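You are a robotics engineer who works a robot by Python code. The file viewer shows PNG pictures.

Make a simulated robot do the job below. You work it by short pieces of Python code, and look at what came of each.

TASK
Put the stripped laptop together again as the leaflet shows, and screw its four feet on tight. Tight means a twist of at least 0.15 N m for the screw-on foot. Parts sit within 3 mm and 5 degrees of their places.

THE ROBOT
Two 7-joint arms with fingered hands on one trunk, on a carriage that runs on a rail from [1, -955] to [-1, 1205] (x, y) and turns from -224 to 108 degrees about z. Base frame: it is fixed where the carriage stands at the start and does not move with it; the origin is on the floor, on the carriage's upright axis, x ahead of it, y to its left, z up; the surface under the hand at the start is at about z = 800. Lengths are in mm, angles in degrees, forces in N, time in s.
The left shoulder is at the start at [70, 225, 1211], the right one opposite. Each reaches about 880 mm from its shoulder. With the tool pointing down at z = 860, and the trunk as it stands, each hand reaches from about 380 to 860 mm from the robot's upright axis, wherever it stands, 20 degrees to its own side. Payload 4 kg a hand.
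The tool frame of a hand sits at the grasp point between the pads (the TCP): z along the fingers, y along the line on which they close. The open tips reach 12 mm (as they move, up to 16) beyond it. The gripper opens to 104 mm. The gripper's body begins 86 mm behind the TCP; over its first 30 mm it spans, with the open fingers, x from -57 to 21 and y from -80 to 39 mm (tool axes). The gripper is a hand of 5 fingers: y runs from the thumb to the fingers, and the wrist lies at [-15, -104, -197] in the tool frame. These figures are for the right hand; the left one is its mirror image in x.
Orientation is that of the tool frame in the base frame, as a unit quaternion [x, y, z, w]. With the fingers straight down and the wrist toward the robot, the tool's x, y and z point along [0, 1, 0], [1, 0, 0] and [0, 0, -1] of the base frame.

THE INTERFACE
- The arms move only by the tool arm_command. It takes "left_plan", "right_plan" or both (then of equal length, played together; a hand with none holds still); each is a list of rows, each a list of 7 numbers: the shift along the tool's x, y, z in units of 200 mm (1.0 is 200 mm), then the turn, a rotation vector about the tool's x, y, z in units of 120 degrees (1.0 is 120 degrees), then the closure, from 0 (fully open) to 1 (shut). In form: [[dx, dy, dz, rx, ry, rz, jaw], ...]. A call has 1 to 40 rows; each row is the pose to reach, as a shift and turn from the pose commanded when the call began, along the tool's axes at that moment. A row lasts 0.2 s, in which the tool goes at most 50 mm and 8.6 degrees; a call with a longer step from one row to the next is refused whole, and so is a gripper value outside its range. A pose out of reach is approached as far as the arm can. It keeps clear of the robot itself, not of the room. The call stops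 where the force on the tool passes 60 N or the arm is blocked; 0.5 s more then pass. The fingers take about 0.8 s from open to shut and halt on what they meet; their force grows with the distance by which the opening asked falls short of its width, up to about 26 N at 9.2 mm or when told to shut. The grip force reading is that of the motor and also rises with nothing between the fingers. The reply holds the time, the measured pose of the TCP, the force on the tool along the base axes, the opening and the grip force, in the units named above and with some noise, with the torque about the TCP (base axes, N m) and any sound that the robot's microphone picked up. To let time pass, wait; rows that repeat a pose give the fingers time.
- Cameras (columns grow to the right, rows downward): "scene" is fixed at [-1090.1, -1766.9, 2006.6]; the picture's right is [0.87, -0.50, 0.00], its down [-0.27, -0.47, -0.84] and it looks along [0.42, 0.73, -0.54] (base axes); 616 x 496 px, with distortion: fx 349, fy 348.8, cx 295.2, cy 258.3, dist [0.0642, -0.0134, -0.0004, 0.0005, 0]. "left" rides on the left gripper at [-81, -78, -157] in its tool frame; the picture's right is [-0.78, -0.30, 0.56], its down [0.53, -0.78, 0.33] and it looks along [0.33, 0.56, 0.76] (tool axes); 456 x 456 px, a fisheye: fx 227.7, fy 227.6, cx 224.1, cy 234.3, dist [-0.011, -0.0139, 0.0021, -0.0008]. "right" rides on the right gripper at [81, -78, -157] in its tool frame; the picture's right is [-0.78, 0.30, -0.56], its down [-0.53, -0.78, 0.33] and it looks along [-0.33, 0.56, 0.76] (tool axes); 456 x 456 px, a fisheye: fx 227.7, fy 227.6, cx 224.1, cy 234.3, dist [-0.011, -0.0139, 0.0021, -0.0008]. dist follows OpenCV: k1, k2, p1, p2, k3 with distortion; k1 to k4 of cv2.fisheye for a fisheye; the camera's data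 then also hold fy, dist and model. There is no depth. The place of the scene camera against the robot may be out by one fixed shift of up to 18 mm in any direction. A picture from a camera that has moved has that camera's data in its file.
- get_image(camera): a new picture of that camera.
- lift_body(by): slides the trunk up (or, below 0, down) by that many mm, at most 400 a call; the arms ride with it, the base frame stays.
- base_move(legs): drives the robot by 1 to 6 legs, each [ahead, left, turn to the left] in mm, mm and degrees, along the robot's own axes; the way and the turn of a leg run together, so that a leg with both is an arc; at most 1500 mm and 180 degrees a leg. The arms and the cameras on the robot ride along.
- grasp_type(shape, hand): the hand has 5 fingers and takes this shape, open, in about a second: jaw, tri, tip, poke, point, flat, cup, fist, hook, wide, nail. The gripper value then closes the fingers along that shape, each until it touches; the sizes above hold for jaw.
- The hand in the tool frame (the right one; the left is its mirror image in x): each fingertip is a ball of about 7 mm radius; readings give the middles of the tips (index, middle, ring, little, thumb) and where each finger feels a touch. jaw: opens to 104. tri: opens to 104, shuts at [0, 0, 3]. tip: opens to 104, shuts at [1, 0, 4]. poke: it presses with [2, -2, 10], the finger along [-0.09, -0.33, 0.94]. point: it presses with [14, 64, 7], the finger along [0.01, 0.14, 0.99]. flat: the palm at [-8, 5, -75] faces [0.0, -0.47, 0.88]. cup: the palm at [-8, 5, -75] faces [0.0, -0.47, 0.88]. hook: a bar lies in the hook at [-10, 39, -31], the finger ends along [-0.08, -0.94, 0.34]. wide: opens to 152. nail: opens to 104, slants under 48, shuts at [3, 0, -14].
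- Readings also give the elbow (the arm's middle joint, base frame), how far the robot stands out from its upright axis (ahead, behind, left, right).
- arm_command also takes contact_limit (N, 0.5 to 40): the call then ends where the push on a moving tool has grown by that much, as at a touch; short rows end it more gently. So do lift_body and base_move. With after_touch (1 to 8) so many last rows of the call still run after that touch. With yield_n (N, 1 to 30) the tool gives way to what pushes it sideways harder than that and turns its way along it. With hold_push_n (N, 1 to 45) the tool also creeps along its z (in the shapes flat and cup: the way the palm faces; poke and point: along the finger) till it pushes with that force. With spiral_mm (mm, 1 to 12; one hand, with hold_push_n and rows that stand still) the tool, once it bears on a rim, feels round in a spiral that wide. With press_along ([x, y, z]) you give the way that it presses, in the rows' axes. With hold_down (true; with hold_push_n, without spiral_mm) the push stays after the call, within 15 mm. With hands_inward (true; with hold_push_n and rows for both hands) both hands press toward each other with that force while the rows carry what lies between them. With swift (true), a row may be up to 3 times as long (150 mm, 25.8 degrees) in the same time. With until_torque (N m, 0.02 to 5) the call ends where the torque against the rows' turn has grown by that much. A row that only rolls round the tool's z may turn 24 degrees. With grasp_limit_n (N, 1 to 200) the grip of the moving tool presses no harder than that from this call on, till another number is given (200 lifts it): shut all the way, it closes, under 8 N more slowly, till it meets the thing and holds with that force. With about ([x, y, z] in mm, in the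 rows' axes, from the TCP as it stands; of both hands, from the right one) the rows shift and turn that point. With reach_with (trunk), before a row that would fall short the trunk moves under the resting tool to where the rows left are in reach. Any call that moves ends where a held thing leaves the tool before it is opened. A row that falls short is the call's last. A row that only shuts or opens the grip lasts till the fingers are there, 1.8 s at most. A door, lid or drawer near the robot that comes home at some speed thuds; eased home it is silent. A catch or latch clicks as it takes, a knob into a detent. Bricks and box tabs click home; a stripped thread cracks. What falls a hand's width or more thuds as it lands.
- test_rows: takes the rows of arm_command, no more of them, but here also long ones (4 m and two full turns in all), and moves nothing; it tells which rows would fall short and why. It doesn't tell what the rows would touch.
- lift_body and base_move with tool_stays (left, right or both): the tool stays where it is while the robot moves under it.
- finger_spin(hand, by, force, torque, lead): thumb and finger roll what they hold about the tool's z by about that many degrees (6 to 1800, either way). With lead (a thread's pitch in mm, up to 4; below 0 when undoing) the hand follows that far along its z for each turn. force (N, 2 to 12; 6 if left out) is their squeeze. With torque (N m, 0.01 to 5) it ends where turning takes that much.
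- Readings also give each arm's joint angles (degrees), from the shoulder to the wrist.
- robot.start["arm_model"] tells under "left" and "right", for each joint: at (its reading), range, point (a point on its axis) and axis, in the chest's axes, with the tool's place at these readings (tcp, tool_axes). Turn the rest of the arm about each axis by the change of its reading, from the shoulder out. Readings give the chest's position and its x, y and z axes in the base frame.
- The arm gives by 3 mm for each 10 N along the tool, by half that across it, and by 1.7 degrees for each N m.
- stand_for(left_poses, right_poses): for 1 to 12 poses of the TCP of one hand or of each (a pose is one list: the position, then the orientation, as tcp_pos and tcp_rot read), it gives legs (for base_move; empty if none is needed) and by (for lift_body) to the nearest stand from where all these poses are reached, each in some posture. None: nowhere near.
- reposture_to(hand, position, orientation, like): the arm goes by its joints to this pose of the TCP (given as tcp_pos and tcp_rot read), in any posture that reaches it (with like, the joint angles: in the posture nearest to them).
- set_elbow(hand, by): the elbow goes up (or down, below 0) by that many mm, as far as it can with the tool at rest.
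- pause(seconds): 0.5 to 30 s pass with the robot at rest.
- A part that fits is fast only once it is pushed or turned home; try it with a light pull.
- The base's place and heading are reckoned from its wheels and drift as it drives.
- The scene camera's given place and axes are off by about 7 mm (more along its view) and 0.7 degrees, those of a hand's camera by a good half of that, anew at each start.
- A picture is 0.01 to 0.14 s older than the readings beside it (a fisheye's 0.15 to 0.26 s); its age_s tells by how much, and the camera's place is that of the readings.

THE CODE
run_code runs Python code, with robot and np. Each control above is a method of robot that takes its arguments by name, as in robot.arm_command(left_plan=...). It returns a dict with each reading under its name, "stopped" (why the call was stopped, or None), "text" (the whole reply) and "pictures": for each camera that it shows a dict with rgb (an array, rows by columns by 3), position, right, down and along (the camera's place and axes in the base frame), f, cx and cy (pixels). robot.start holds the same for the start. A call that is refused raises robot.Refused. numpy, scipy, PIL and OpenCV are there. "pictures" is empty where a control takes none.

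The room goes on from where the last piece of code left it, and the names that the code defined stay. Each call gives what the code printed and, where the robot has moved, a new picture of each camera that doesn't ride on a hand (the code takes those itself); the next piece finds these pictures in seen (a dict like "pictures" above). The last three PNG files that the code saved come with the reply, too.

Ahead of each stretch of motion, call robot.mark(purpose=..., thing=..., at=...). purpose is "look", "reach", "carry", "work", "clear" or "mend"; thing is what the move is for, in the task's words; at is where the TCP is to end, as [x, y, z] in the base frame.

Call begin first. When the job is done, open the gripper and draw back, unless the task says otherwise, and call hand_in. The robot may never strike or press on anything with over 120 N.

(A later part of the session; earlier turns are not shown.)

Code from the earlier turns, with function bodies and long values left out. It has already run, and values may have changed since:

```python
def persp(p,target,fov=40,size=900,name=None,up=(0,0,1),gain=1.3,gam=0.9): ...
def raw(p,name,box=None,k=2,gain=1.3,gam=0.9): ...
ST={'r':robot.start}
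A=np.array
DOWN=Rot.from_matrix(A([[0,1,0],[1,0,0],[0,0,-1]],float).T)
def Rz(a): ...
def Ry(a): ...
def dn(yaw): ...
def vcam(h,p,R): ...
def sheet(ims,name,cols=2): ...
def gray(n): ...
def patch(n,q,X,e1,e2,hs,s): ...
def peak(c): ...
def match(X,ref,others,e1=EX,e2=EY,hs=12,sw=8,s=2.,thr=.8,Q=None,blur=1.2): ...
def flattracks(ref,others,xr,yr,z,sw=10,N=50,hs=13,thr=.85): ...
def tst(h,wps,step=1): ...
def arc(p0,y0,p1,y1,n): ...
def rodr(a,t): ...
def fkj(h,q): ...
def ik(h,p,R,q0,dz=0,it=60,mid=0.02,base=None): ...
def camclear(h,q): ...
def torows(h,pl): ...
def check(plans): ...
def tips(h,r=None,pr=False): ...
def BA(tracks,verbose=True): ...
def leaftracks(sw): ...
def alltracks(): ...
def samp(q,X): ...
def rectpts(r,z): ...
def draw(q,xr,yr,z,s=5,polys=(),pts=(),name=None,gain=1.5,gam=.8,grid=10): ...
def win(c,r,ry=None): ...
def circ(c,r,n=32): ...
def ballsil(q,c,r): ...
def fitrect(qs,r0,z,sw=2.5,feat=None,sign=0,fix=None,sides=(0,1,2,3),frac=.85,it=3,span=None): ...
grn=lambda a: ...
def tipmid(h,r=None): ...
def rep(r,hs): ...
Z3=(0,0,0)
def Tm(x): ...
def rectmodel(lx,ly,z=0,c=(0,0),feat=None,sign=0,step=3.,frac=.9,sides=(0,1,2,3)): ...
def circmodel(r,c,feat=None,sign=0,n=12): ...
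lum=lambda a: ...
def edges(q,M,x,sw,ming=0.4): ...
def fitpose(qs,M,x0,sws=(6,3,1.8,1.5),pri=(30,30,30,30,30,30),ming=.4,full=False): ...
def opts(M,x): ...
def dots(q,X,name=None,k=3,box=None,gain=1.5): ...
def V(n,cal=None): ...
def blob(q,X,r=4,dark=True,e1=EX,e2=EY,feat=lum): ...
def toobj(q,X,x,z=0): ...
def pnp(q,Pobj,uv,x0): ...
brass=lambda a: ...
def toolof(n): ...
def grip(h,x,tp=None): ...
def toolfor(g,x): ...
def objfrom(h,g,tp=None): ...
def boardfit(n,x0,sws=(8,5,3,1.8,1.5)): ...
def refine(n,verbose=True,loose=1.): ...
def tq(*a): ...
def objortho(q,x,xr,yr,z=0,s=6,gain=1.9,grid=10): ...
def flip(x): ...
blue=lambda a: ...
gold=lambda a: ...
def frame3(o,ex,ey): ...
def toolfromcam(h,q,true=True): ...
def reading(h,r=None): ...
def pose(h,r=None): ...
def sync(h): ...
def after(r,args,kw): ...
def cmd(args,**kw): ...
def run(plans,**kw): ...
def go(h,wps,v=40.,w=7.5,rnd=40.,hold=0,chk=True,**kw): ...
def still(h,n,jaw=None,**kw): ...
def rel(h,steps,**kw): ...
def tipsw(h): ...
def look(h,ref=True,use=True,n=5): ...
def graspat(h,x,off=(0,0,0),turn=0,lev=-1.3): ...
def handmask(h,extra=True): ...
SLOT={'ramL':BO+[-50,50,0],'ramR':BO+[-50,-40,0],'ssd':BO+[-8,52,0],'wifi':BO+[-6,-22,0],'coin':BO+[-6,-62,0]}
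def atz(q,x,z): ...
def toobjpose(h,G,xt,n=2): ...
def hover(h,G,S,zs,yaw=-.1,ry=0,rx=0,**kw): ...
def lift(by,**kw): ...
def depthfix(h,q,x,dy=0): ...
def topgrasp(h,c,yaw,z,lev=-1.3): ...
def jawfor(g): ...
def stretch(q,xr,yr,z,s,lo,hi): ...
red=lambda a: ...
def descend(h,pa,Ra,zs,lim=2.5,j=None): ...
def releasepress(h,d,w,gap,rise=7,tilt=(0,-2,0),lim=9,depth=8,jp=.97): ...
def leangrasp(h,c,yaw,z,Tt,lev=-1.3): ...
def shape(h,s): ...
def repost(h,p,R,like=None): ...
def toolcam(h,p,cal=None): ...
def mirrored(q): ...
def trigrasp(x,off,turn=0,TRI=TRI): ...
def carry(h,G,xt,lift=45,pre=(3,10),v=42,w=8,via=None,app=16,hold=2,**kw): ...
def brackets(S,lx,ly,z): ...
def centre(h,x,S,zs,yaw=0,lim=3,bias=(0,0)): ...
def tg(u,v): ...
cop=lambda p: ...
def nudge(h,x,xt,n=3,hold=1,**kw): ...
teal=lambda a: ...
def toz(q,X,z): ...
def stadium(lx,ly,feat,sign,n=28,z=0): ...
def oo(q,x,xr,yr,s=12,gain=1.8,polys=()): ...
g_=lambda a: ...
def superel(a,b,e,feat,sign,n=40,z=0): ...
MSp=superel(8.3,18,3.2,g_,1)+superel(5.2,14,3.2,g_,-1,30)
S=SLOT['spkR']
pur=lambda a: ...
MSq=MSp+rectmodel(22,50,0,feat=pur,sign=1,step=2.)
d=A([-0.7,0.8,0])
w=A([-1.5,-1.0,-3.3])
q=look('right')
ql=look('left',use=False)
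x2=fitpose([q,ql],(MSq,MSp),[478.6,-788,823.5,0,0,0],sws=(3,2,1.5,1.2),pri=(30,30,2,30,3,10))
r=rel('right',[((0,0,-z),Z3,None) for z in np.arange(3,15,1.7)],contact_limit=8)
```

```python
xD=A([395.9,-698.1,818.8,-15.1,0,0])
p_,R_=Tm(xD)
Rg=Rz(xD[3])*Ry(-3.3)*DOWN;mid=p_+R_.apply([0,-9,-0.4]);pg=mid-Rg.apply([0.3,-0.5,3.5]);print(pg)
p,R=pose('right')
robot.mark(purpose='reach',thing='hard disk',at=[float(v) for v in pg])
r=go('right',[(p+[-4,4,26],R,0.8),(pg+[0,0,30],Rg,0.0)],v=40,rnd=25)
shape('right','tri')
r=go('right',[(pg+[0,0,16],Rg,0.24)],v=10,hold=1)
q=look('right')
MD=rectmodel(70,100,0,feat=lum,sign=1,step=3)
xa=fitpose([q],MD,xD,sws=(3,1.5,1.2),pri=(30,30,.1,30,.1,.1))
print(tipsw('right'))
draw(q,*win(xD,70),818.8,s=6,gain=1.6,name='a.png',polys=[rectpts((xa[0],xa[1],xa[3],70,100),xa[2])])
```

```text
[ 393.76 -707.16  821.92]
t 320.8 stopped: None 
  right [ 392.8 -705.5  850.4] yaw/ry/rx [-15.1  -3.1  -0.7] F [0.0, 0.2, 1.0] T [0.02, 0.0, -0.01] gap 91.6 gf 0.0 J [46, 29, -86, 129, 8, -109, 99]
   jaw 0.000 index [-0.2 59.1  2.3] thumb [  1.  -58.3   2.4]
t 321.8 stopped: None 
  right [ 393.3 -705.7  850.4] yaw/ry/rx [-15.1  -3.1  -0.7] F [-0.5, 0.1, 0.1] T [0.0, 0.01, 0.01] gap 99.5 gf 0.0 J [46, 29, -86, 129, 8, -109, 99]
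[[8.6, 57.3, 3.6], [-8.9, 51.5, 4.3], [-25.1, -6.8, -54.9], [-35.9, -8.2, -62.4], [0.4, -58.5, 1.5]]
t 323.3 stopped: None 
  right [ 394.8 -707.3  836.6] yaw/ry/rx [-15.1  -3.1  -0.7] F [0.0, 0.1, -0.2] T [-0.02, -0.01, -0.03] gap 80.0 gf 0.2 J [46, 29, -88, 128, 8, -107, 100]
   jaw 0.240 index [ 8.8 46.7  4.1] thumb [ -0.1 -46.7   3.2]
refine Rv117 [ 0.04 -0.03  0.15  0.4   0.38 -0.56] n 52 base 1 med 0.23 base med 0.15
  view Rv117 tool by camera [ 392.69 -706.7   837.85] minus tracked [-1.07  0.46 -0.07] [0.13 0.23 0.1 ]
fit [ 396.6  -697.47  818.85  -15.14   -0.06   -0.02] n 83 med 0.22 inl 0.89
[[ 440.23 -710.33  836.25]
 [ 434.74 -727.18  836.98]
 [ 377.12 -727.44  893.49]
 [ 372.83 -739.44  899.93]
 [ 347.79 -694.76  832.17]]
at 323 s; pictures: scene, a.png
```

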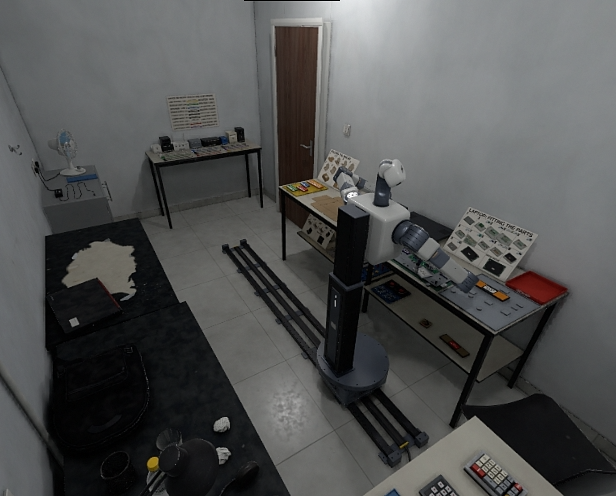

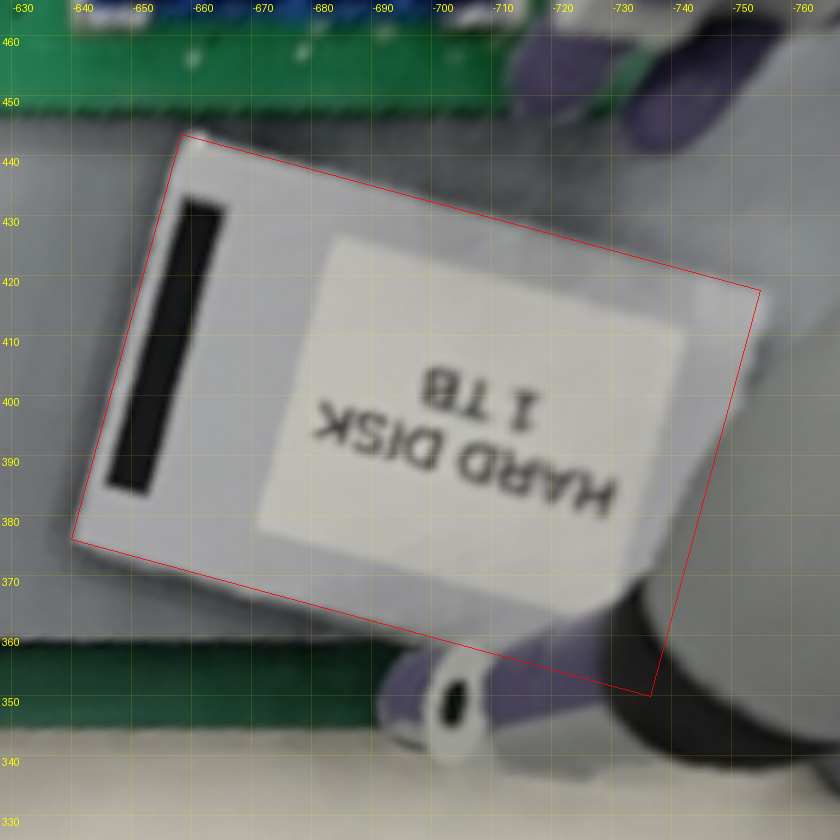

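```python
d=A([1.0,-0.3,0])
r=rel('right',[(d+[0,0,-4],Z3,0.27),(d+[0,0,-9],Z3,0.27)])
r=rel('right',[((0,0,-z),Z3,None) for z in (2.5,4.5,6,7.5,9,10.5)],contact_limit=2.5)
r=still('right',3,1.0,grasp_limit_n=12,hold_push_n=2)
q=look('right')
# finer model: label and connector
xa=fitpose([q],MD,xa,sws=(3,1.5,1.2),pri=(30,30,.1,30,.1,.1))
print(tipsw('right'))
G=grip('right',xa,q['tool']);print(G[0],G[1].as_euler('zyx',degrees=True))
oo(q,xa,(-42,42),(-58,58),s=9,gain=1.6,polys=[rectpts((0,0,0,70,100),0)]).save('a.png')
```

```text
t 324.2 stopped: None 
  right [ 394.2 -708.6  828.5] yaw/ry/rx [-15.1  -3.   -0.7] F [0.1, -0.1, 0.0] T [0.0, -0.01, 0.0] gap 76.7 gf 0.1 J [45, 30, -88, 126, 7, -106, 100]
   jaw 0.270 index [ 8.4 45.   4.5] thumb [  0.2 -45.1   3.8]
t 325.7 stopped: stopped in row 5 (right hand): the force on the tool changed by as much as was asked; the commanded pose now lies on the row's line, as far along as the tool got 
  right [ 395.7 -708.5  821.8] yaw/ry/rx [-15.   -3.1  -0.7] F [-0.6, -0.4, 2.3] T [-0.03, -0.1, 0.03] gap 76.6 gf 0.1 J [45, 30, -88, 126, 6, -105, 100]
    right_touch [None, [-11.9, 46.1, 11.8], None, None, None]
   jaw 0.270 index [ 8.4 45.   4.5] thumb [  0.2 -45.1   3.8]
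t 327.0 stopped: None 
  right [ 395.2 -708.4  822.2] yaw/ry/rx [-14.9  -3.1  -0.7] F [-1.0, -0.3, 0.4] T [0.01, 0.0, 0.0] gap 66.3 gf 11.6 J [45, 30, -88, 126, 6, -105, 100]
    right_mean force [0.59, -0.32, 1.81]
    right_touch [[8.5, 34.0, 5.5], [-9.4, 33.8, 5.7], None, None, [0.0, -36.4, 3.3]]
   jaw 1.000 index [ 7.7 39.5  3.6] thumb [  0.1 -42.2   3.2]
refine Rv118 [ 0.11 -0.13  0.02  1.    1.19 -0.51] n 48 base 1 med 0.24 base med 0.72
  view Rv118 tool by camera [ 393.54 -708.61  824.19] minus tracked [-1.6  -0.78  1.32] [-0.15  0.08 -0.1 ]
fit [ 396.28 -697.04  818.9   -14.58   -0.12   -0.04] n 81 med 0.23 inl 0.91
[[ 433.82 -711.42  822.74]
 [ 428.67 -727.33  821.9 ]
 [ 377.69 -729.5   882.54]
 [ 372.92 -740.02  887.85]
 [ 353.03 -697.65  818.69]]
[11.88 -0.63  5.26] [ -89.59   -0.01 -177.  ]
at 327 s; pictures: scene, a.png
```

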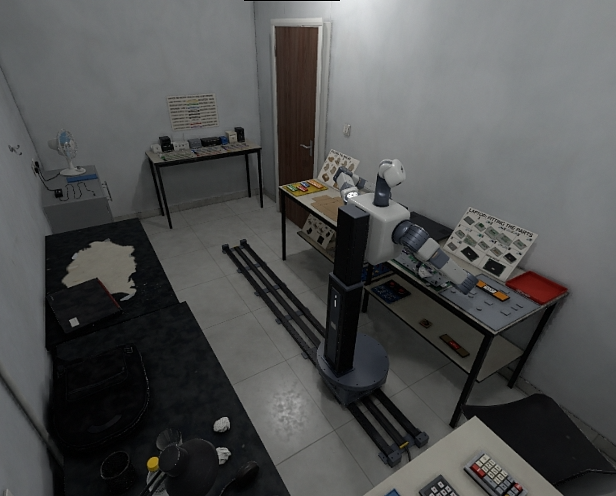

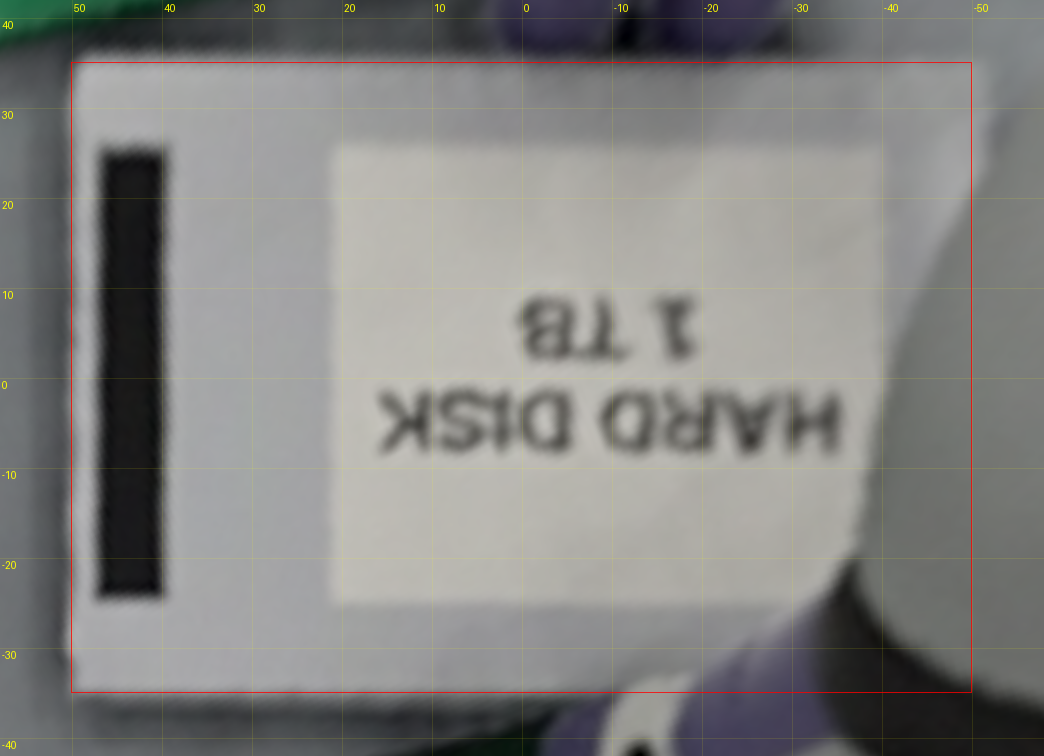

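```python
robot.mark(purpose='carry',thing='hard disk',at=[405,-517,826])
r=rel('right',[((0,0,z),Z3,None) for z in (2,6,12,16)])
q=look('right')
MD2=rectmodel(50,60,0,c=(0,-10),feat=lum,sign=1,step=3)+rectmodel(49,7,0,c=(0,42.5),feat=lum,sign=-1,step=2.5)+MD
xa=fitpose([q],MD2,objfrom('right',G),sws=(4,2.5,1.5,1.2));Gn=grip('right',xa,q['tool']);print(Gn[0],Gn[1].as_euler('zyx',degrees=True))
x0=fitpose([V('Rv118')],MD2,[396.3,-697,818.9,-14.6,0,0],sws=(2.5,1.5,1.2));G0=grip('right',x0,toolfromcam('right',V('Rv118')));print(G0[0],G0[1].as_euler('zyx',degrees=True))
oo(q,xa,(-42,42),(-58,58),s=8,gain=1.6,polys=[rectpts((0,0,0,70,100),0),rectpts((0,-10,0,50,60),0),rectpts((0,42.5,0,49,7),0)]).save('a.png')
```

```text
t 328.2 stopped: None 
  right [ 393.9 -707.8  840.3] yaw/ry/rx [-15.   -2.9  -0.6] F [-1.1, -0.1, -1.3] T [-0.02, -0.03, 0.02] gap 57.4 gf 11.8 J [45, 29, -87, 128, 8, -107, 99]
    right_touch [[11.6, 36.2, 12.7], [-8.2, 36.2, 12.6], None, None, [-0.7, -33.1, 4.2]]
   jaw 1.000 index [ 7.6 33.7  3.9] thumb [ -1.  -39.4   2.3]
refine Rv119 [ 0.2  -0.05  0.05  0.79  0.49  0.21] n 52 base 1 med 0.21 base med 0.95
  view Rv119 tool by camera [ 393.11 -708.63  839.32] minus tracked [-0.43 -0.03 -0.87] [ 0.1   0.12 -0.05]
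fit [ 399.63 -697.6   831.    -14.83    4.02   -0.55] n 173 med 0.20 inl 0.91
[12.34  2.99  8.49] [ -89.86    1.63 -173.27]
fit [ 396.3  -696.2   819.39  -14.92   -0.79   -0.75] n 177 med 0.22 inl 0.85
[12.7  -0.8   4.75] [ -89.92    0.5  -177.83]
at 328 s; pictures: scene, a.png
```

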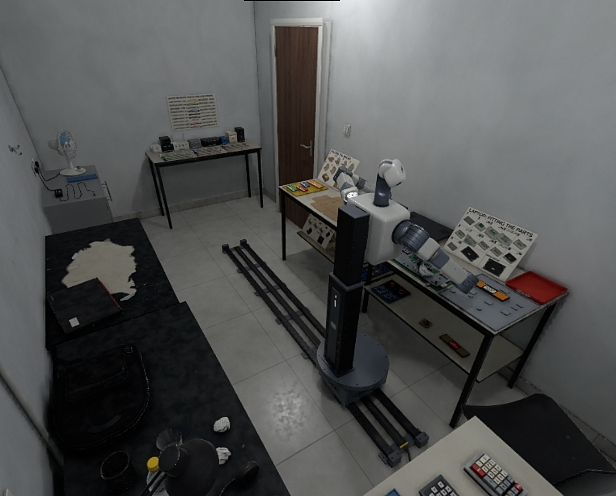

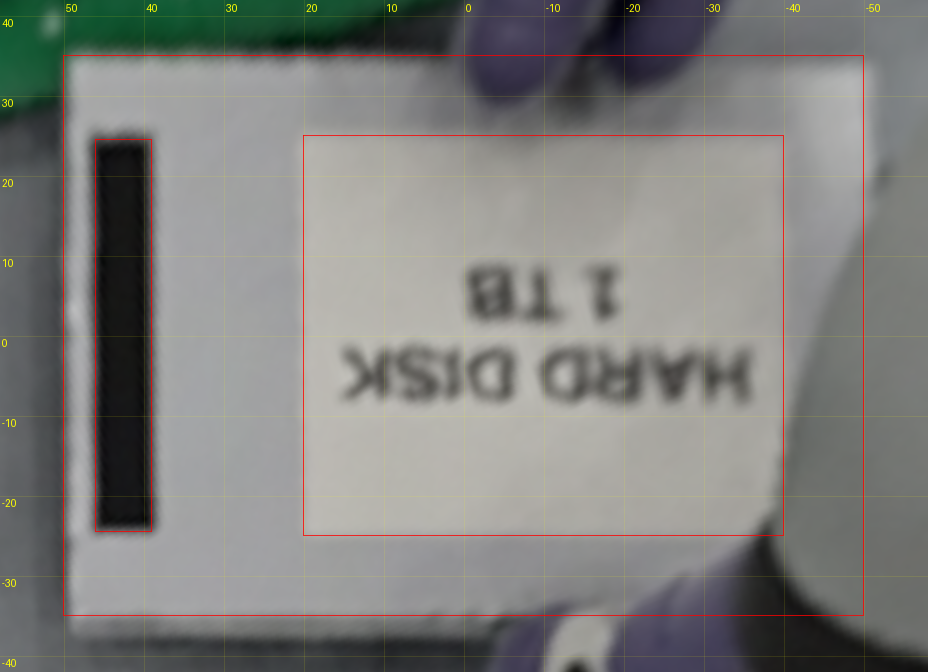

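```python
G=Gn
SLOT['hdd']=(405.6,-529.3)
N=28;ts=np.cumsum(np.r_[.4,.75,np.ones(N-5),.8,.55,.25]);ts/=ts[-1]
pl=[]
for t in ts:
    yaw=xa[3]+(180-xa[3])*t
    y=xa[1]+(-531-xa[1])*(t*t*(3-2*t)*.6+t*.4);x=xa[0]+(406-xa[0])*t
    s=min(1,t*4);z=xa[2]+(834-xa[2])*s
    ry=xa[4]*(1-s)-2.5*max(0,(t-.7)/.3);rx=xa[5]*(1-s)
    pl.append((*toolfor(G,[x,y,z,yaw,ry,rx]),1.0))
pl+=[pl[-1]]*2
check({'right':pl});print(pl[-1][0])
r=run({'right':pl})
q=look('right');ql=look('left',use=False)
xa=fitpose([q],MD2,objfrom('right',G),sws=(4,2.5,1.5,1.2));Gn=grip('right',xa,q['tool']);print(Gn[0],Gn[1].as_euler('zyx',degrees=True))
S=SLOT['hdd']
sheet([draw(qq,*win(S,50,68),815.3,s=6,gain=1.8,polys=[brackets(S,71,101,815.3),brackets(S,74.5,104.5,815.3)]) for qq in (q,ql)],'a.png');raw(q,'b.png')
```

```text
[ 409.66 -518.44  841.9 ]
t 334.7 stopped: None 
  right [ 411.5 -517.6  839.8] yaw/ry/rx [179.7   4.2  -1.8] F [-0.3, -0.2, -1.4] T [0.05, 0.01, 0.01] gap 53.0 gf 11.7 J [83, -18, -122, 49, -39, 87, 55]
    right_mean force [0.09, 0.13, -0.78]
    right_touch [None, [-8.9, 38.2, 12.1], None, None, [0.3, -31.5, 3.5]]
   jaw 1.000 index [ 8.  25.7  3.1] thumb [  0.1 -36.4   2.7]
refine: too few
  view Rv120 tool by camera [ 411.45 -517.47  840.95] minus tracked [ 1.79  0.98 -0.95] [-0.31  0.02 -0.14]
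refine Lv121 [ 0.08  0.13 -0.04 -0.58  1.62  0.29] n 32 base 2 med 0.23 base med 0.61
  view Lv121 tool by camera [ 503.32 -317.45  900.69] minus tracked [3.32 2.55 0.69] [ 0.07  0.   -0.18]
fit [ 405.31 -531.27  831.17  179.19   -4.43    8.22] n 170 med 0.21 inl 0.80
[13.51  5.28 10.66] [ -91.25   10.14 -171.3 ]
at 335 s; pictures: scene, a.png, b.png
```

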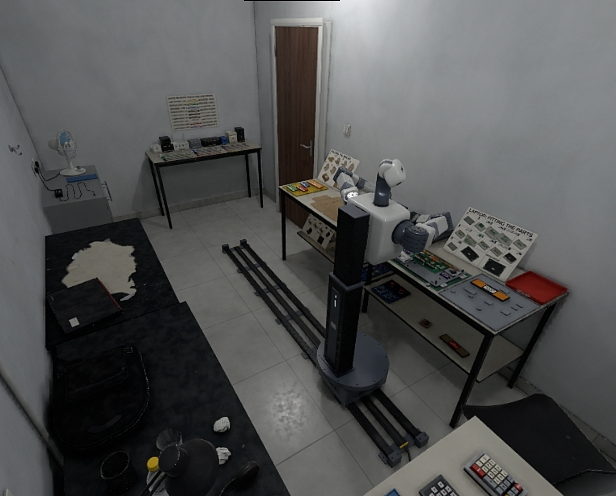

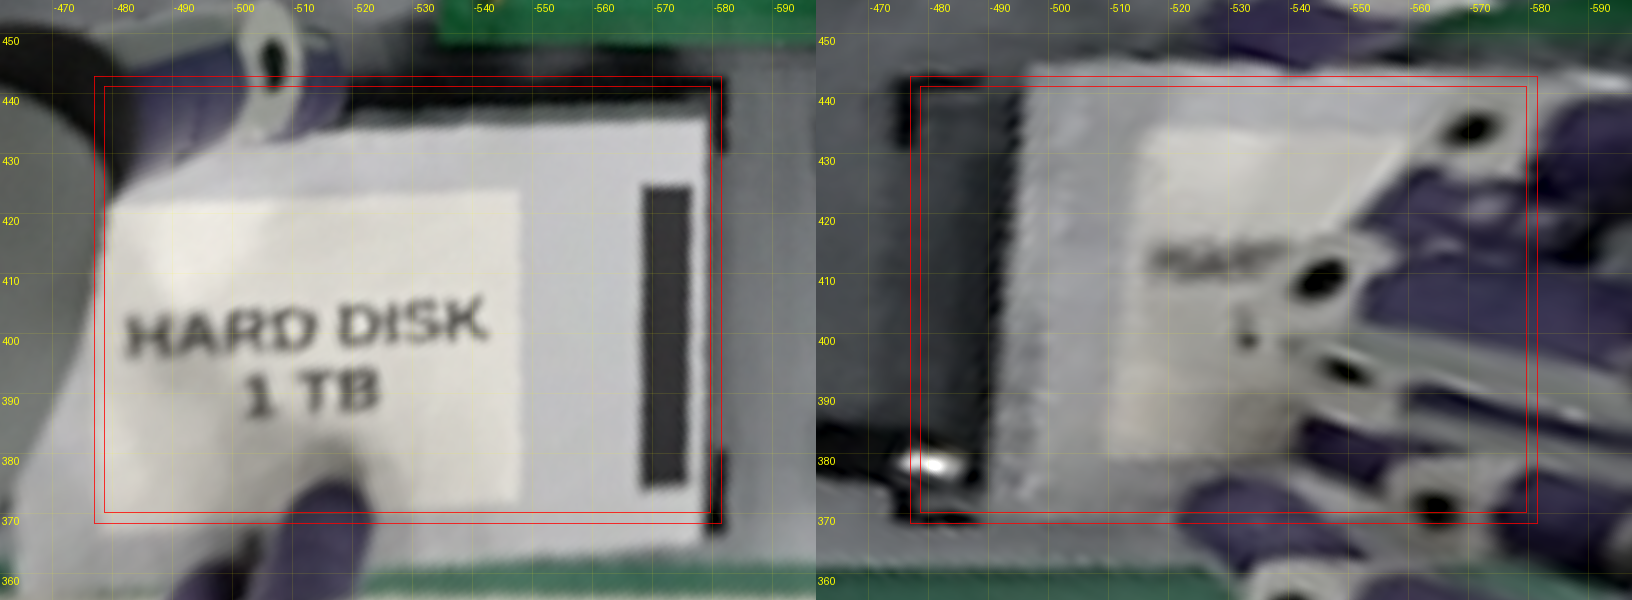

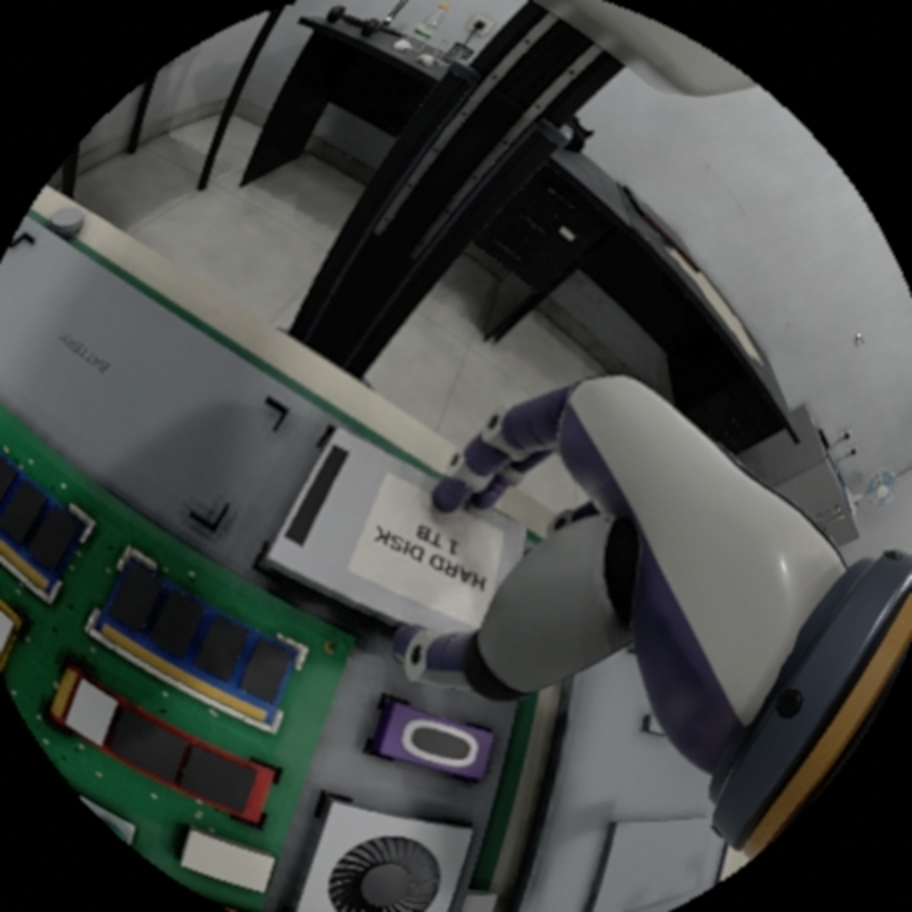

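```python
d=A([0,1.0,0]);w=A([-1.5,0,0.5])
r=rel('right',[(d+[0,0,-z],w,None) for z in (1.5,3.5,5.5,7.5,9.5,11,12.5)],contact_limit=2.5)
print([l for l in r['text'].split('\n') if 'heard' in l])
q=look('right');ql=look('left',use=False)
xa=fitpose([q],MD2,[405.5,-530,823,179.7,-3,2],sws=(5,4,2.5,1.5,1.2))
sheet([draw(qq,*win(S,50,68),815.3,s=6,gain=1.8,polys=[brackets(S,71,101,815.3),brackets(S,74.5,104.5,815.3)]) for qq in (q,ql)],'a.png')
```

```text
t 336.7 stopped: stopped in row 7 (right hand): the force on the tool changed by as much as was asked; the commanded pose now lies on the row's line, as far along as the tool got 
  right [ 414.6 -516.5  832.1] yaw/ry/rx [-180.     3.6   -3.2] F [7.7, 0.6, 4.2] T [0.04, 0.1, -0.01] gap 37.0 gf 12.2 J [78, -17, -113, 46, -51, 91, 58]
    right_touch [[4.3, 19.9, 10.7], [-12.5, 15.2, 9.2], None, None, [0.1, -24.0, 4.0]]
   jaw 1.000 index [ 7.9 19.4  2.9] thumb [ -0.3 -28.5   2.9]
[]
refine: too few
  view Rv122 tool by camera [ 414.91 -518.19  832.86] minus tracked [ 0.16 -0.84  0.38] [-0.05  0.02  0.  ]
refine Lv123 [ 0.08  0.13 -0.04 -0.57  1.78 -0.03] n 30 base 4 med 0.23 base med 0.24
  view Lv123 tool by camera [ 503.74 -317.18  900.53] minus tracked [3.74 2.82 0.53] [ 0.07  0.03 -0.19]
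fit [ 401.88 -531.42  822.82  179.52   -5.78    1.38] n 177 med 0.26 inl 0.84
at 337 s; pictures: scene, a.png
```

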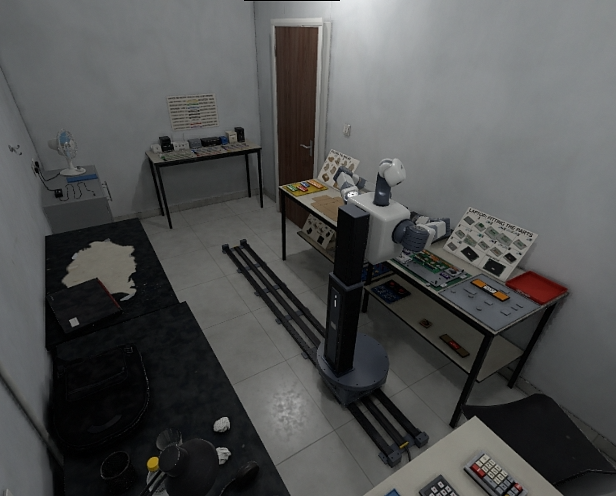

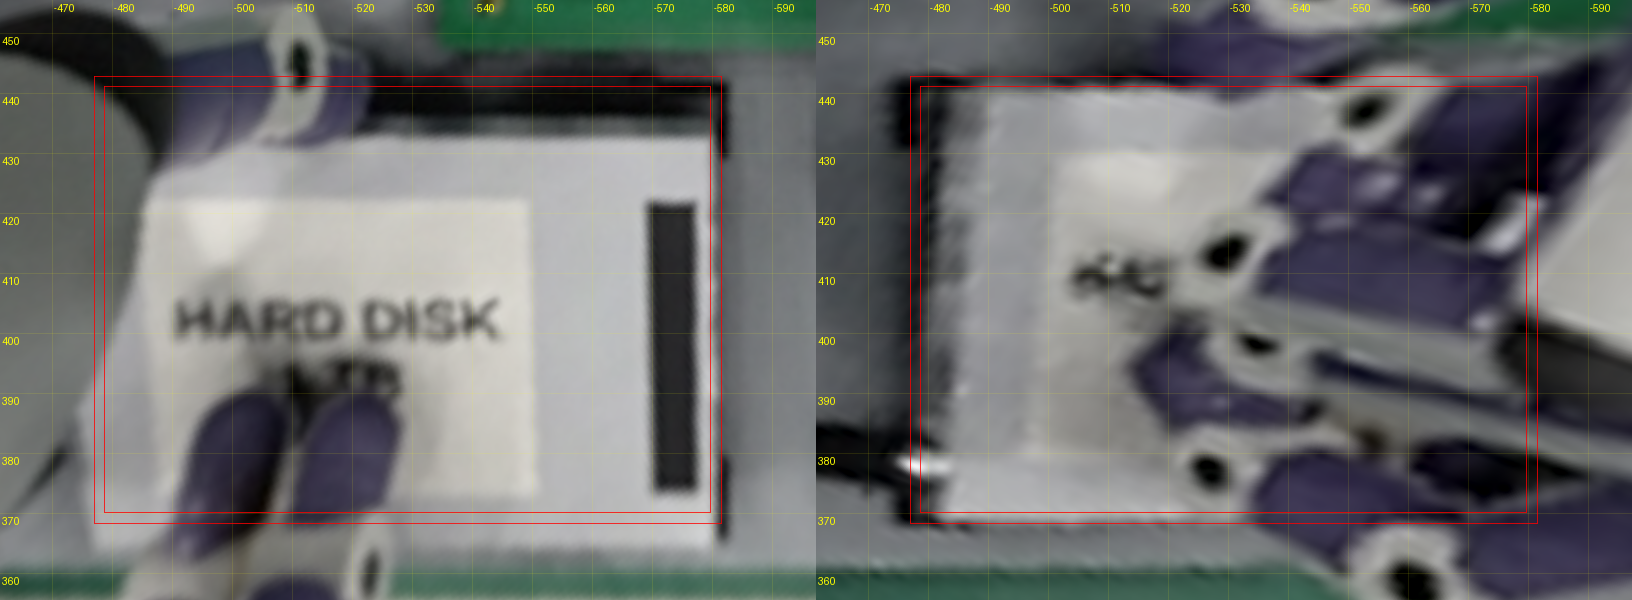

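```python
r=rel('right',[((0,0,0.5),Z3,0.6),((0,0,1),Z3,0.52),((0,0,2),Z3,0.5),((0,0,9),Z3,0.5),((-3,-5,12),(2,-2.5,0),0.5),((-3,-5,12),(2,-2.5,0),0.5)])
print([l for l in r['text'].split('\n') if 'heard' in l])
q=look('right');ql=look('left',use=False)
xa=fitpose([q],MD2,[404,-530,820,179.7,0,0],sws=(5,4,2.5,1.5,1.2))
sheet([draw(qq,*win(S,50,68),815.3,s=6,gain=1.8,polys=[brackets(S,71,101,815.3),brackets(S,74.5,104.5,815.3)]) for qq in (q,ql)],'a.png')
```

```text
t 339.6 stopped: None 
  right [ 409.7 -522.   843.7] yaw/ry/rx [-180.     1.5   -1.2] F [0.5, -0.5, 0.3] T [0.0, -0.01, 0.05] gap 52.0 gf 0.0 J [76, -11, -105, 56, -60, 90, 63]
   jaw 0.500 index [ 9.4 32.8  4.1] thumb [  0.3 -34.4   2.3]
[]
refine: too few
  view Rv124 tool by camera [ 408.37 -521.51  845.07] minus tracked [-3.54  1.67  0.21] [-0.03  0.28  0.15]
refine Lv125 [ 0.04  0.08 -0.07 -0.96  1.01  0.07] n 38 base 1 med 0.19 base med 0.33
  view Lv125 tool by camera [ 503.22 -317.54  901.17] minus tracked [3.22 2.46 1.17] [ 0.03  0.02 -0.24]
fit [ 403.68 -530.55  819.43  179.92    1.31    0.79] n 192 med 0.20 inl 0.83
at 340 s; pictures: scene, a.png
```

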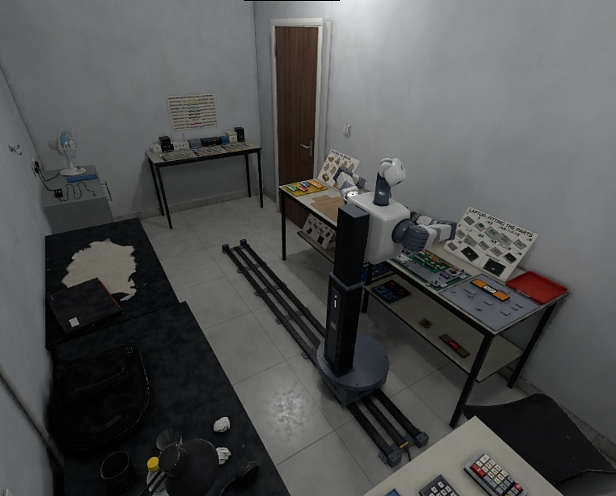

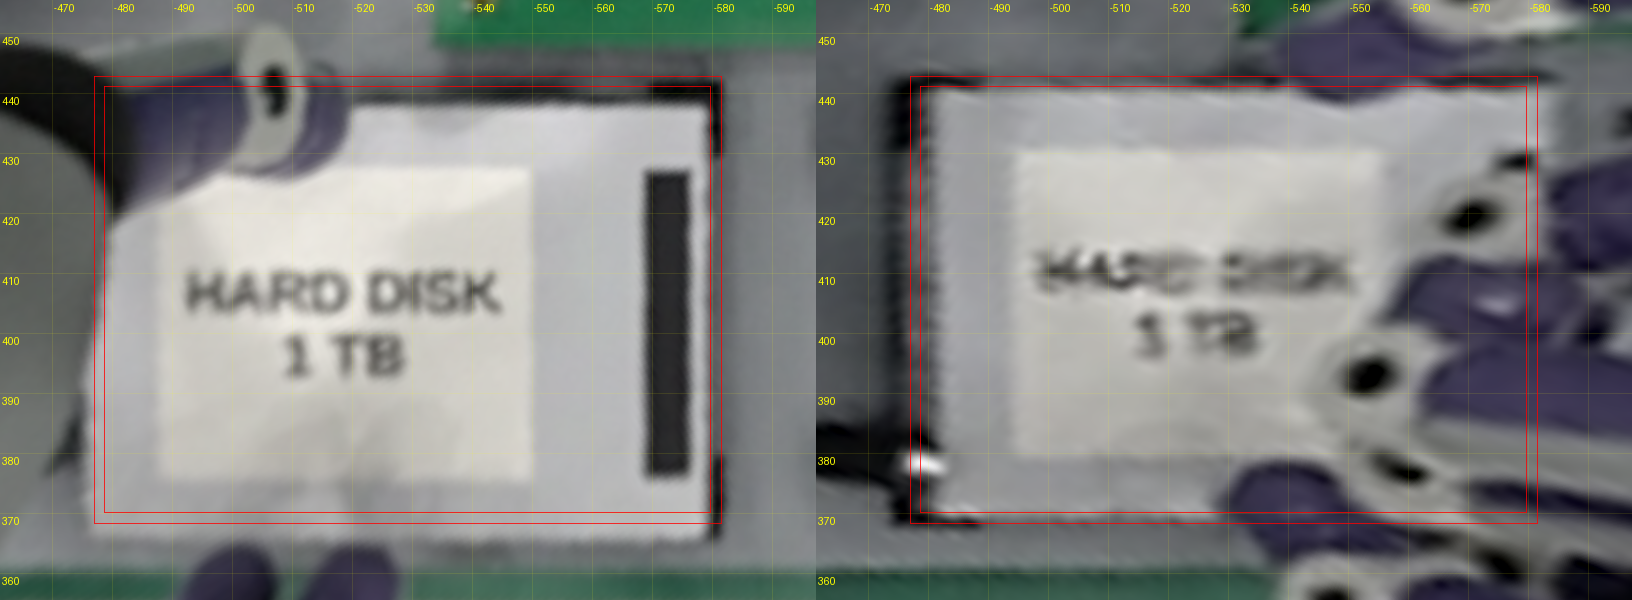

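```python
robot.mark(purpose='work',thing='hard disk',at=[406,-530,832])
r=rel('right',[((-1.5,-5,-1.5),(1,-1,0),0.65),((-2,-7,-4),(1.2,-1.5,0),0.75)])
r=rel('right',[((0,0,-z),Z3,None) for z in np.arange(2,17,1.7)],contact_limit=13)
print([l for l in r['text'].split('\n') if 'heard' in l])
q=look('right');ql=look('left',use=False)
xa=fitpose([q],MD2,xa,sws=(3,1.5,1.2))
ims=[draw(V(n),(540,625),(-1105,-885),821,s=5,gain=1.6) for n in ('Rv58','Rv45','Rv106')]+[draw(V(n),(360,450),(-810,-590),815.3,s=5,gain=1.8) for n in ('Rv124','Lv125','Rv115')]
sheet(ims,'a.png',cols=2)
```

```text
t 340.5 stopped: None 
  right [ 406.6 -529.9  838.9] yaw/ry/rx [-180.    -0.1    0.1] F [1.6, -0.4, 0.0] T [0.01, -0.02, -0.02] gap 31.8 gf 4.7 J [74, -8, -101, 61, -65, 89, 65]
   jaw 0.750 index [ 8.2 20.9  4. ] thumb [  0.5 -21.2   2.1]
t 342.8 stopped: stopped in row 9 (right hand): the force on the tool changed by as much as was asked; the commanded pose now lies on the row's line, as far along as the tool got 
  right [ 406.7 -527.4  832.7] yaw/ry/rx [180.   -0.1  -0.1] F [-0.1, 0.1, 1.9] T [-0.02, -0.02, -0.02] gap 23.4 gf 0.1 J [70, -8, -95, 59, -72, 93, 66]
    right_touch [[12.1, 21.0, 12.6], None, None, None, [4.2, -25.2, 13.0]]
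   jaw 0.750 index [ 8.4 19.5  5.3] thumb [  0.1 -21.6   3.7]
[]
refine: too few
  view Rv126 tool by camera [ 406.56 -528.61  832.67] minus tracked [-0.07 -0.6  -0.02] [ 0.02 -0.02 -0.05]
refine Lv127 [ 0.08  0.05  0.04 -0.65  1.71  0.4 ] n 31 base 1 med 0.14 base med 1.05
  view Lv127 tool by camera [ 502.86 -317.52  900.78] minus tracked [2.86 2.48 0.78] [ 0.06  0.08 -0.16]
fit [ 402.58 -529.96  815.38  180.35    3.43   -0.83] n 161 med 0.22 inl 0.81
at 343 s; pictures: scene
```

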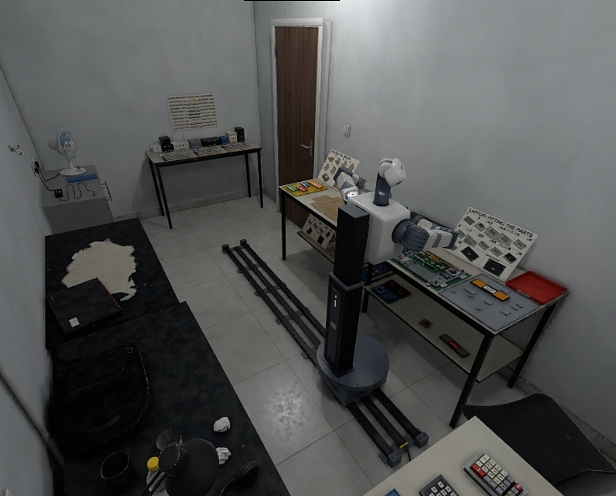

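```python
ims=[draw(V(n),(540,625),(-1105,-885),821,s=4,gain=1.6) for n in ('Rv58','Rv45','Rv106')]+[draw(V(n),(360,450),(-810,-590),815.3,s=4,gain=1.8) for n in ('Rv124','Lv125','Rv115')]
sheet(ims,'b.png',cols=2)
for n in ('Rv58','Rv45','Rv106','Rv124','Lv125','Rv115'): print(n,V(n)['position'])
```

```text
Rv58 [ 575.25 -957.73  992.91]
Rv45 [ 541.96 -897.52  985.27]
Rv106 [  310.2  -1171.67   982.64]
Rv124 [ 481.71 -596.21  991.18]
Lv125 [ 406.62 -261.62 1059.71]
Rv115 [ 407.79 -711.32  968.84]
at 343 s; pictures: b.png
```

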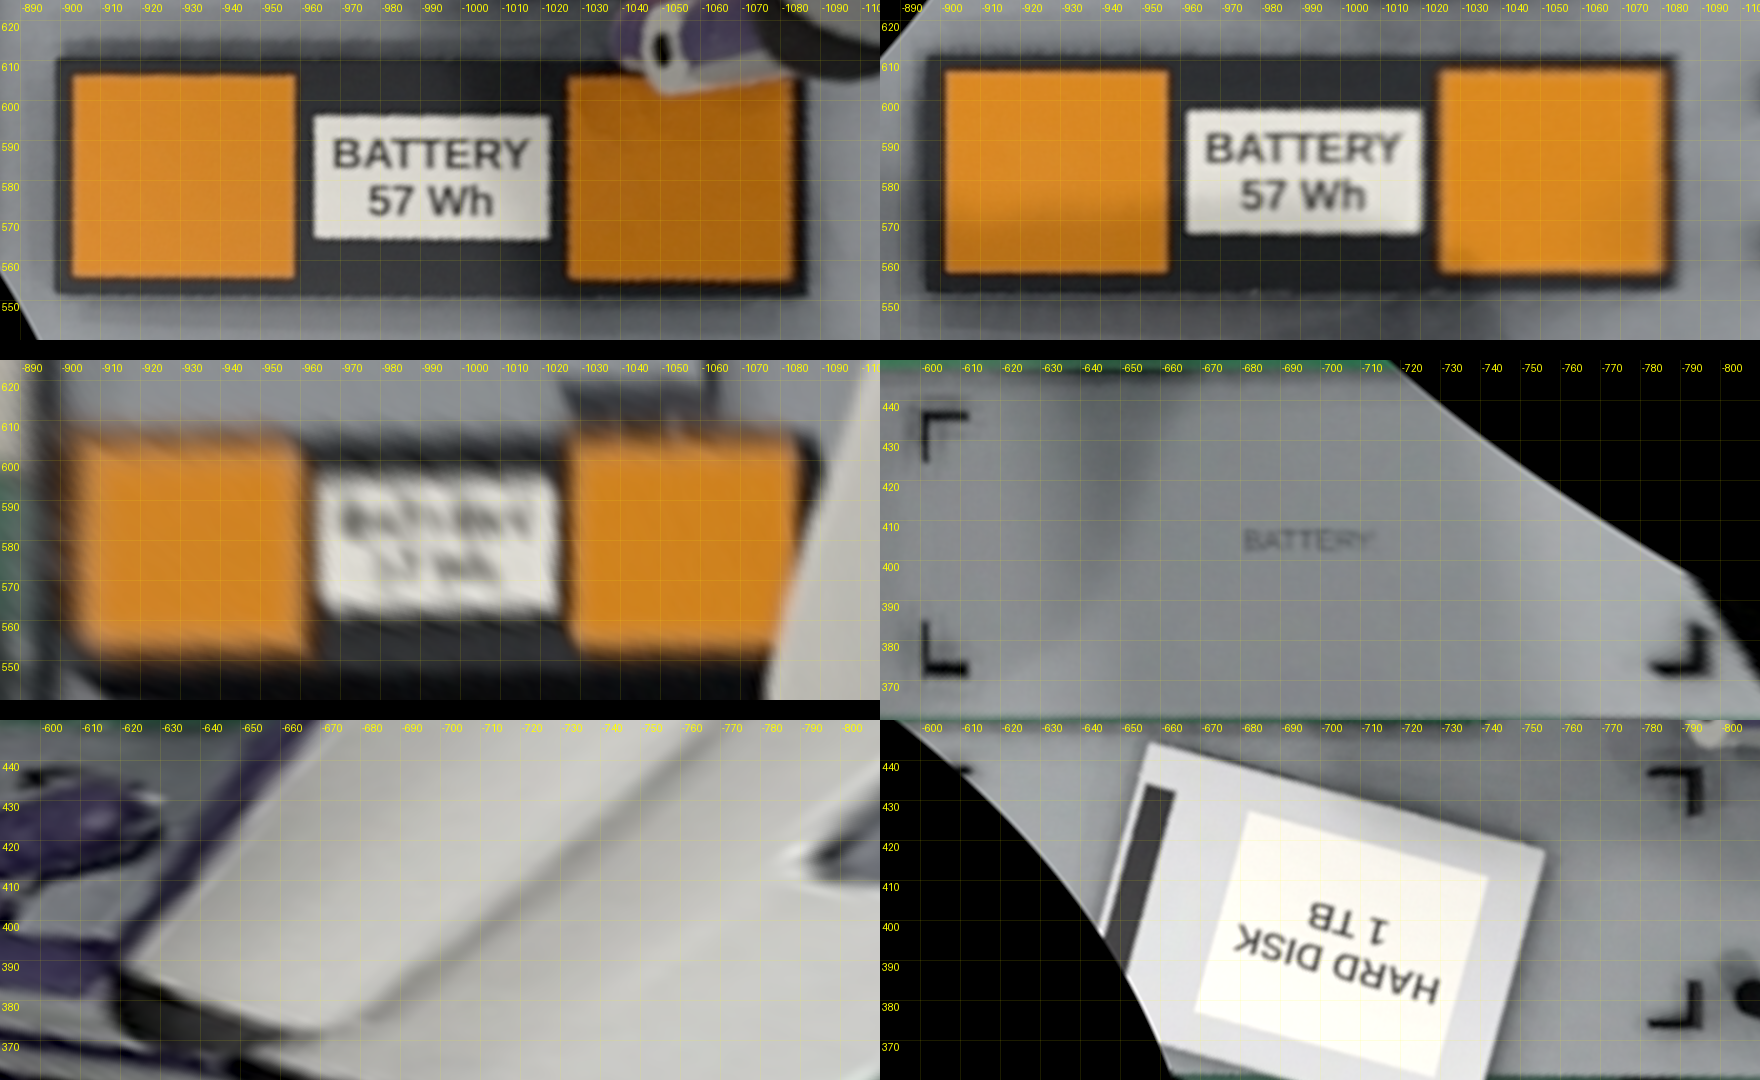

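```python
SLOT['bat']=(405.6,-697.9)
xB=A([580.7,-993.3,819.3,0,0,0])
p,R=pose('right')
pg=A([580.9,-993.3,821.0]);Rg=Ry(-0.7)*DOWN
robot.mark(purpose='reach',thing='battery',at=[float(v) for v in pg])
r=go('right',[(p+[2,-10,36],dn(170),0.6),(A([480,-740,885.]),dn(90),0.4),(pg+[-10,28,56],dn(9),0.3),(pg+[0,0,24],Rg,0.3)],v=40,w=8.3,rnd=30,hold=2)
q=look('right')
org=lambda a:a[...,0]-a[...,2]
MBt=rectmodel(51,56.3,0,c=(0,62.6),feat=org,sign=1,step=3)+rectmodel(51,56.3,0,c=(0,-62.6),feat=org,sign=1,step=3)+rectmodel(31,59.5,0,feat=lum,sign=1,step=3)
xa=fitpose([q],MBt,xB,sws=(5,3,1.5,1.2),pri=(30,30,30,30,.1,.1))
xa2=fitpose([q,V('Rv58'),V('Rv106')],MBt,xB,sws=(3,1.5,1.2),pri=(30,30,30,30,.1,.1))
print(tipsw('right'))
oo(q,xa,(-40,40),(-105,105),s=6,gain=1.6,polys=[rectpts((0,0,0,60,190),0),rectpts((0,62.6,0,51,56.3),0),rectpts((0,0,0,31,59.5),0)]).save('a.png')
```

```text
! tracked [ 580.9 -993.3  845. ] read [ 581.5 -992.5  839.8]
t 348.7 stopped: None 
  right [ 581.5 -992.5  839.8] yaw/ry/rx [ 0.3 -0.4  0.2] F [-0.1, -0.1, 0.6] T [-0.04, 0.01, -0.05] gap 70.4 gf 0.0 J [18, 17, 8, 96, -160, 79, 172]
    right_mean force [-0.03, -0.17, 0.3]
   jaw 0.300 index [ 9.4 43.1  3.6] thumb [ -0.2 -44.    3.3]
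refine Rv128 [ 0.06 -0.02  0.03  1.69  0.33  1.07] n 27 base 2 med 0.28 base med 2.07
  view Rv128 tool by camera [ 580.8  -994.04  840.78] minus tracked [-0.1  -0.74 -4.22] [0.23 0.34 0.2 ]
fit [ 581.21 -993.93  819.04   -0.12   -0.02   -0.02] n 129 med 0.10 inl 1.00
fit [ 580.71 -993.41  819.77   -0.26   -0.     -0.  ] n 464 med 0.11 inl 0.98
[[  623.89  -984.48   837.48]
 [  623.85 -1002.68   837.01]
 [  573.84 -1018.58   896.14]
 [  573.04 -1030.11   902.29]
 [  536.82  -994.37   837.2 ]]
at 349 s; pictures: scene, a.png
```

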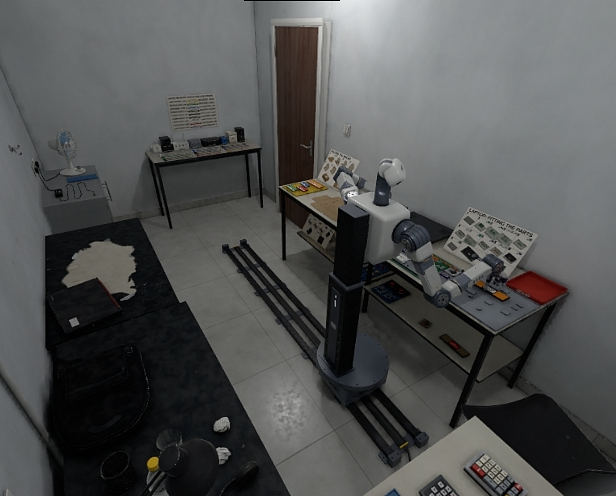

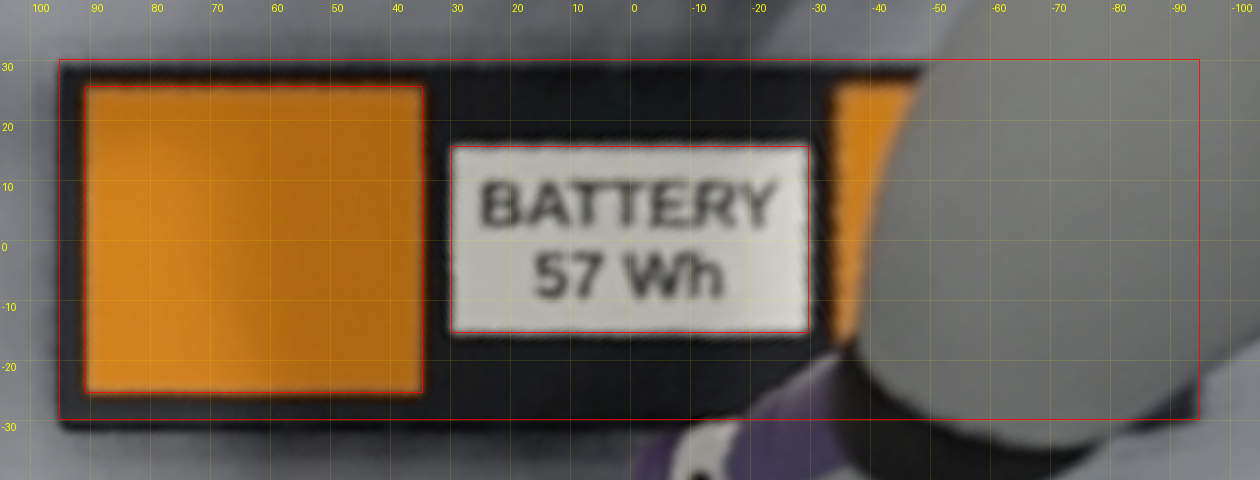

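```python
print(ST['r']['right_elbow'],[ (j['range']) for j in robot.start['arm_model']['right']['joints']] if 'joints' in robot.start['arm_model']['right'] else robot.start['arm_model']['right'])
p,R=pose('right');b=A([405.6,-697.9,824.])
print(tst('right',[(pg,Rg),(pg+[0,0,50],Rg),((pg+b)/2+[0,0,50],Rg),(b+[0,0,45],Rg),(b,Rg)]))
J=A(ST['r']['right_joint angles'])
for P_ in (pg,(pg+b)/2+[0,0,50],b):
    o=ik('right',P_,Rg,J);print(o);J=o[0]
print(ik('right',p,R,A([55,57,-76,90,45,-50,40.])))
```

```text
[178.9, -960.9, 913.0] {'at': [-3.97, 145.95, -33.38, 128.26, 35.3, 0.65, 98.48], 'range': [[-66.0, 170.0], [-23.0, 147.0], [-147.0, 147.0], [2.0, 144.0], [-164.0, 164.0], [-115.0, 115.0], [-172.0, 172.0]], 'point': [[70.0, -155.0, 0.0], [70.0, -225.0, 0.0], [75.8, -282.1, 84.3], [105.7, -424.5, 273.7], [178.3, -440.1, 200.4], [309.2, -442.5, 26.7], [342.3, -442.5, -17.3]], 'axis': [[0.0, -1.0, 0.0], [-0.9976, 0.0, 0.0692], [0.0573, -0.5599, 0.8266], [0.5812, 0.6919, 0.4283], [0.6018, -0.0113, -0.7985], [0.7909, 0.1474, 0.594], [0.6005, 0.0, -0.7996]], 'slides': [False, False, False, False, False, False, False], 'tcp': [413.4, -427.5, -170.8], 'tool_axes': [[0.0, 1.0, 0.0], [1.0, 0.0, -0.0016], [-0.0016, 0.0, -1.0]]}
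right hand would fall short: row 3, 4, 5 (row 3: joint 5, 7 at its end (1 is at the shoulder); short by 141.0 mm and 1.0 degrees; another posture of the arm reaches the last pose; with reach_with the robot looks for a place from which the rows are in reach)
(array([  17.35,   12.23,   12.24,   94.1 , -163.  ,   76.76,  167.56]), np.float64(1.8244331015526558), array([ 181.66, -936.18,  907.18]))
(array([   5.83,   -0.11,   -0.28,  124.25, -163.  ,   91.18,  171.  ]), np.float64(87.52045834369945), array([ 120.11, -858.32,  881.51]))
(array([ -19.64,  -19.33,  -19.36,  137.21, -163.  ,   80.37,  171.  ]), np.float64(221.87256793769967), array([ -21.22, -737.37,  911.29]))
(array([ 48.7 ,  62.07, -66.3 ,  95.74,  46.  , -47.67,  41.96]), np.float64(2.604892696897332e-13), array([  196.75, -1152.53,  1107.91]))
at 349 s; pictures: scene
```

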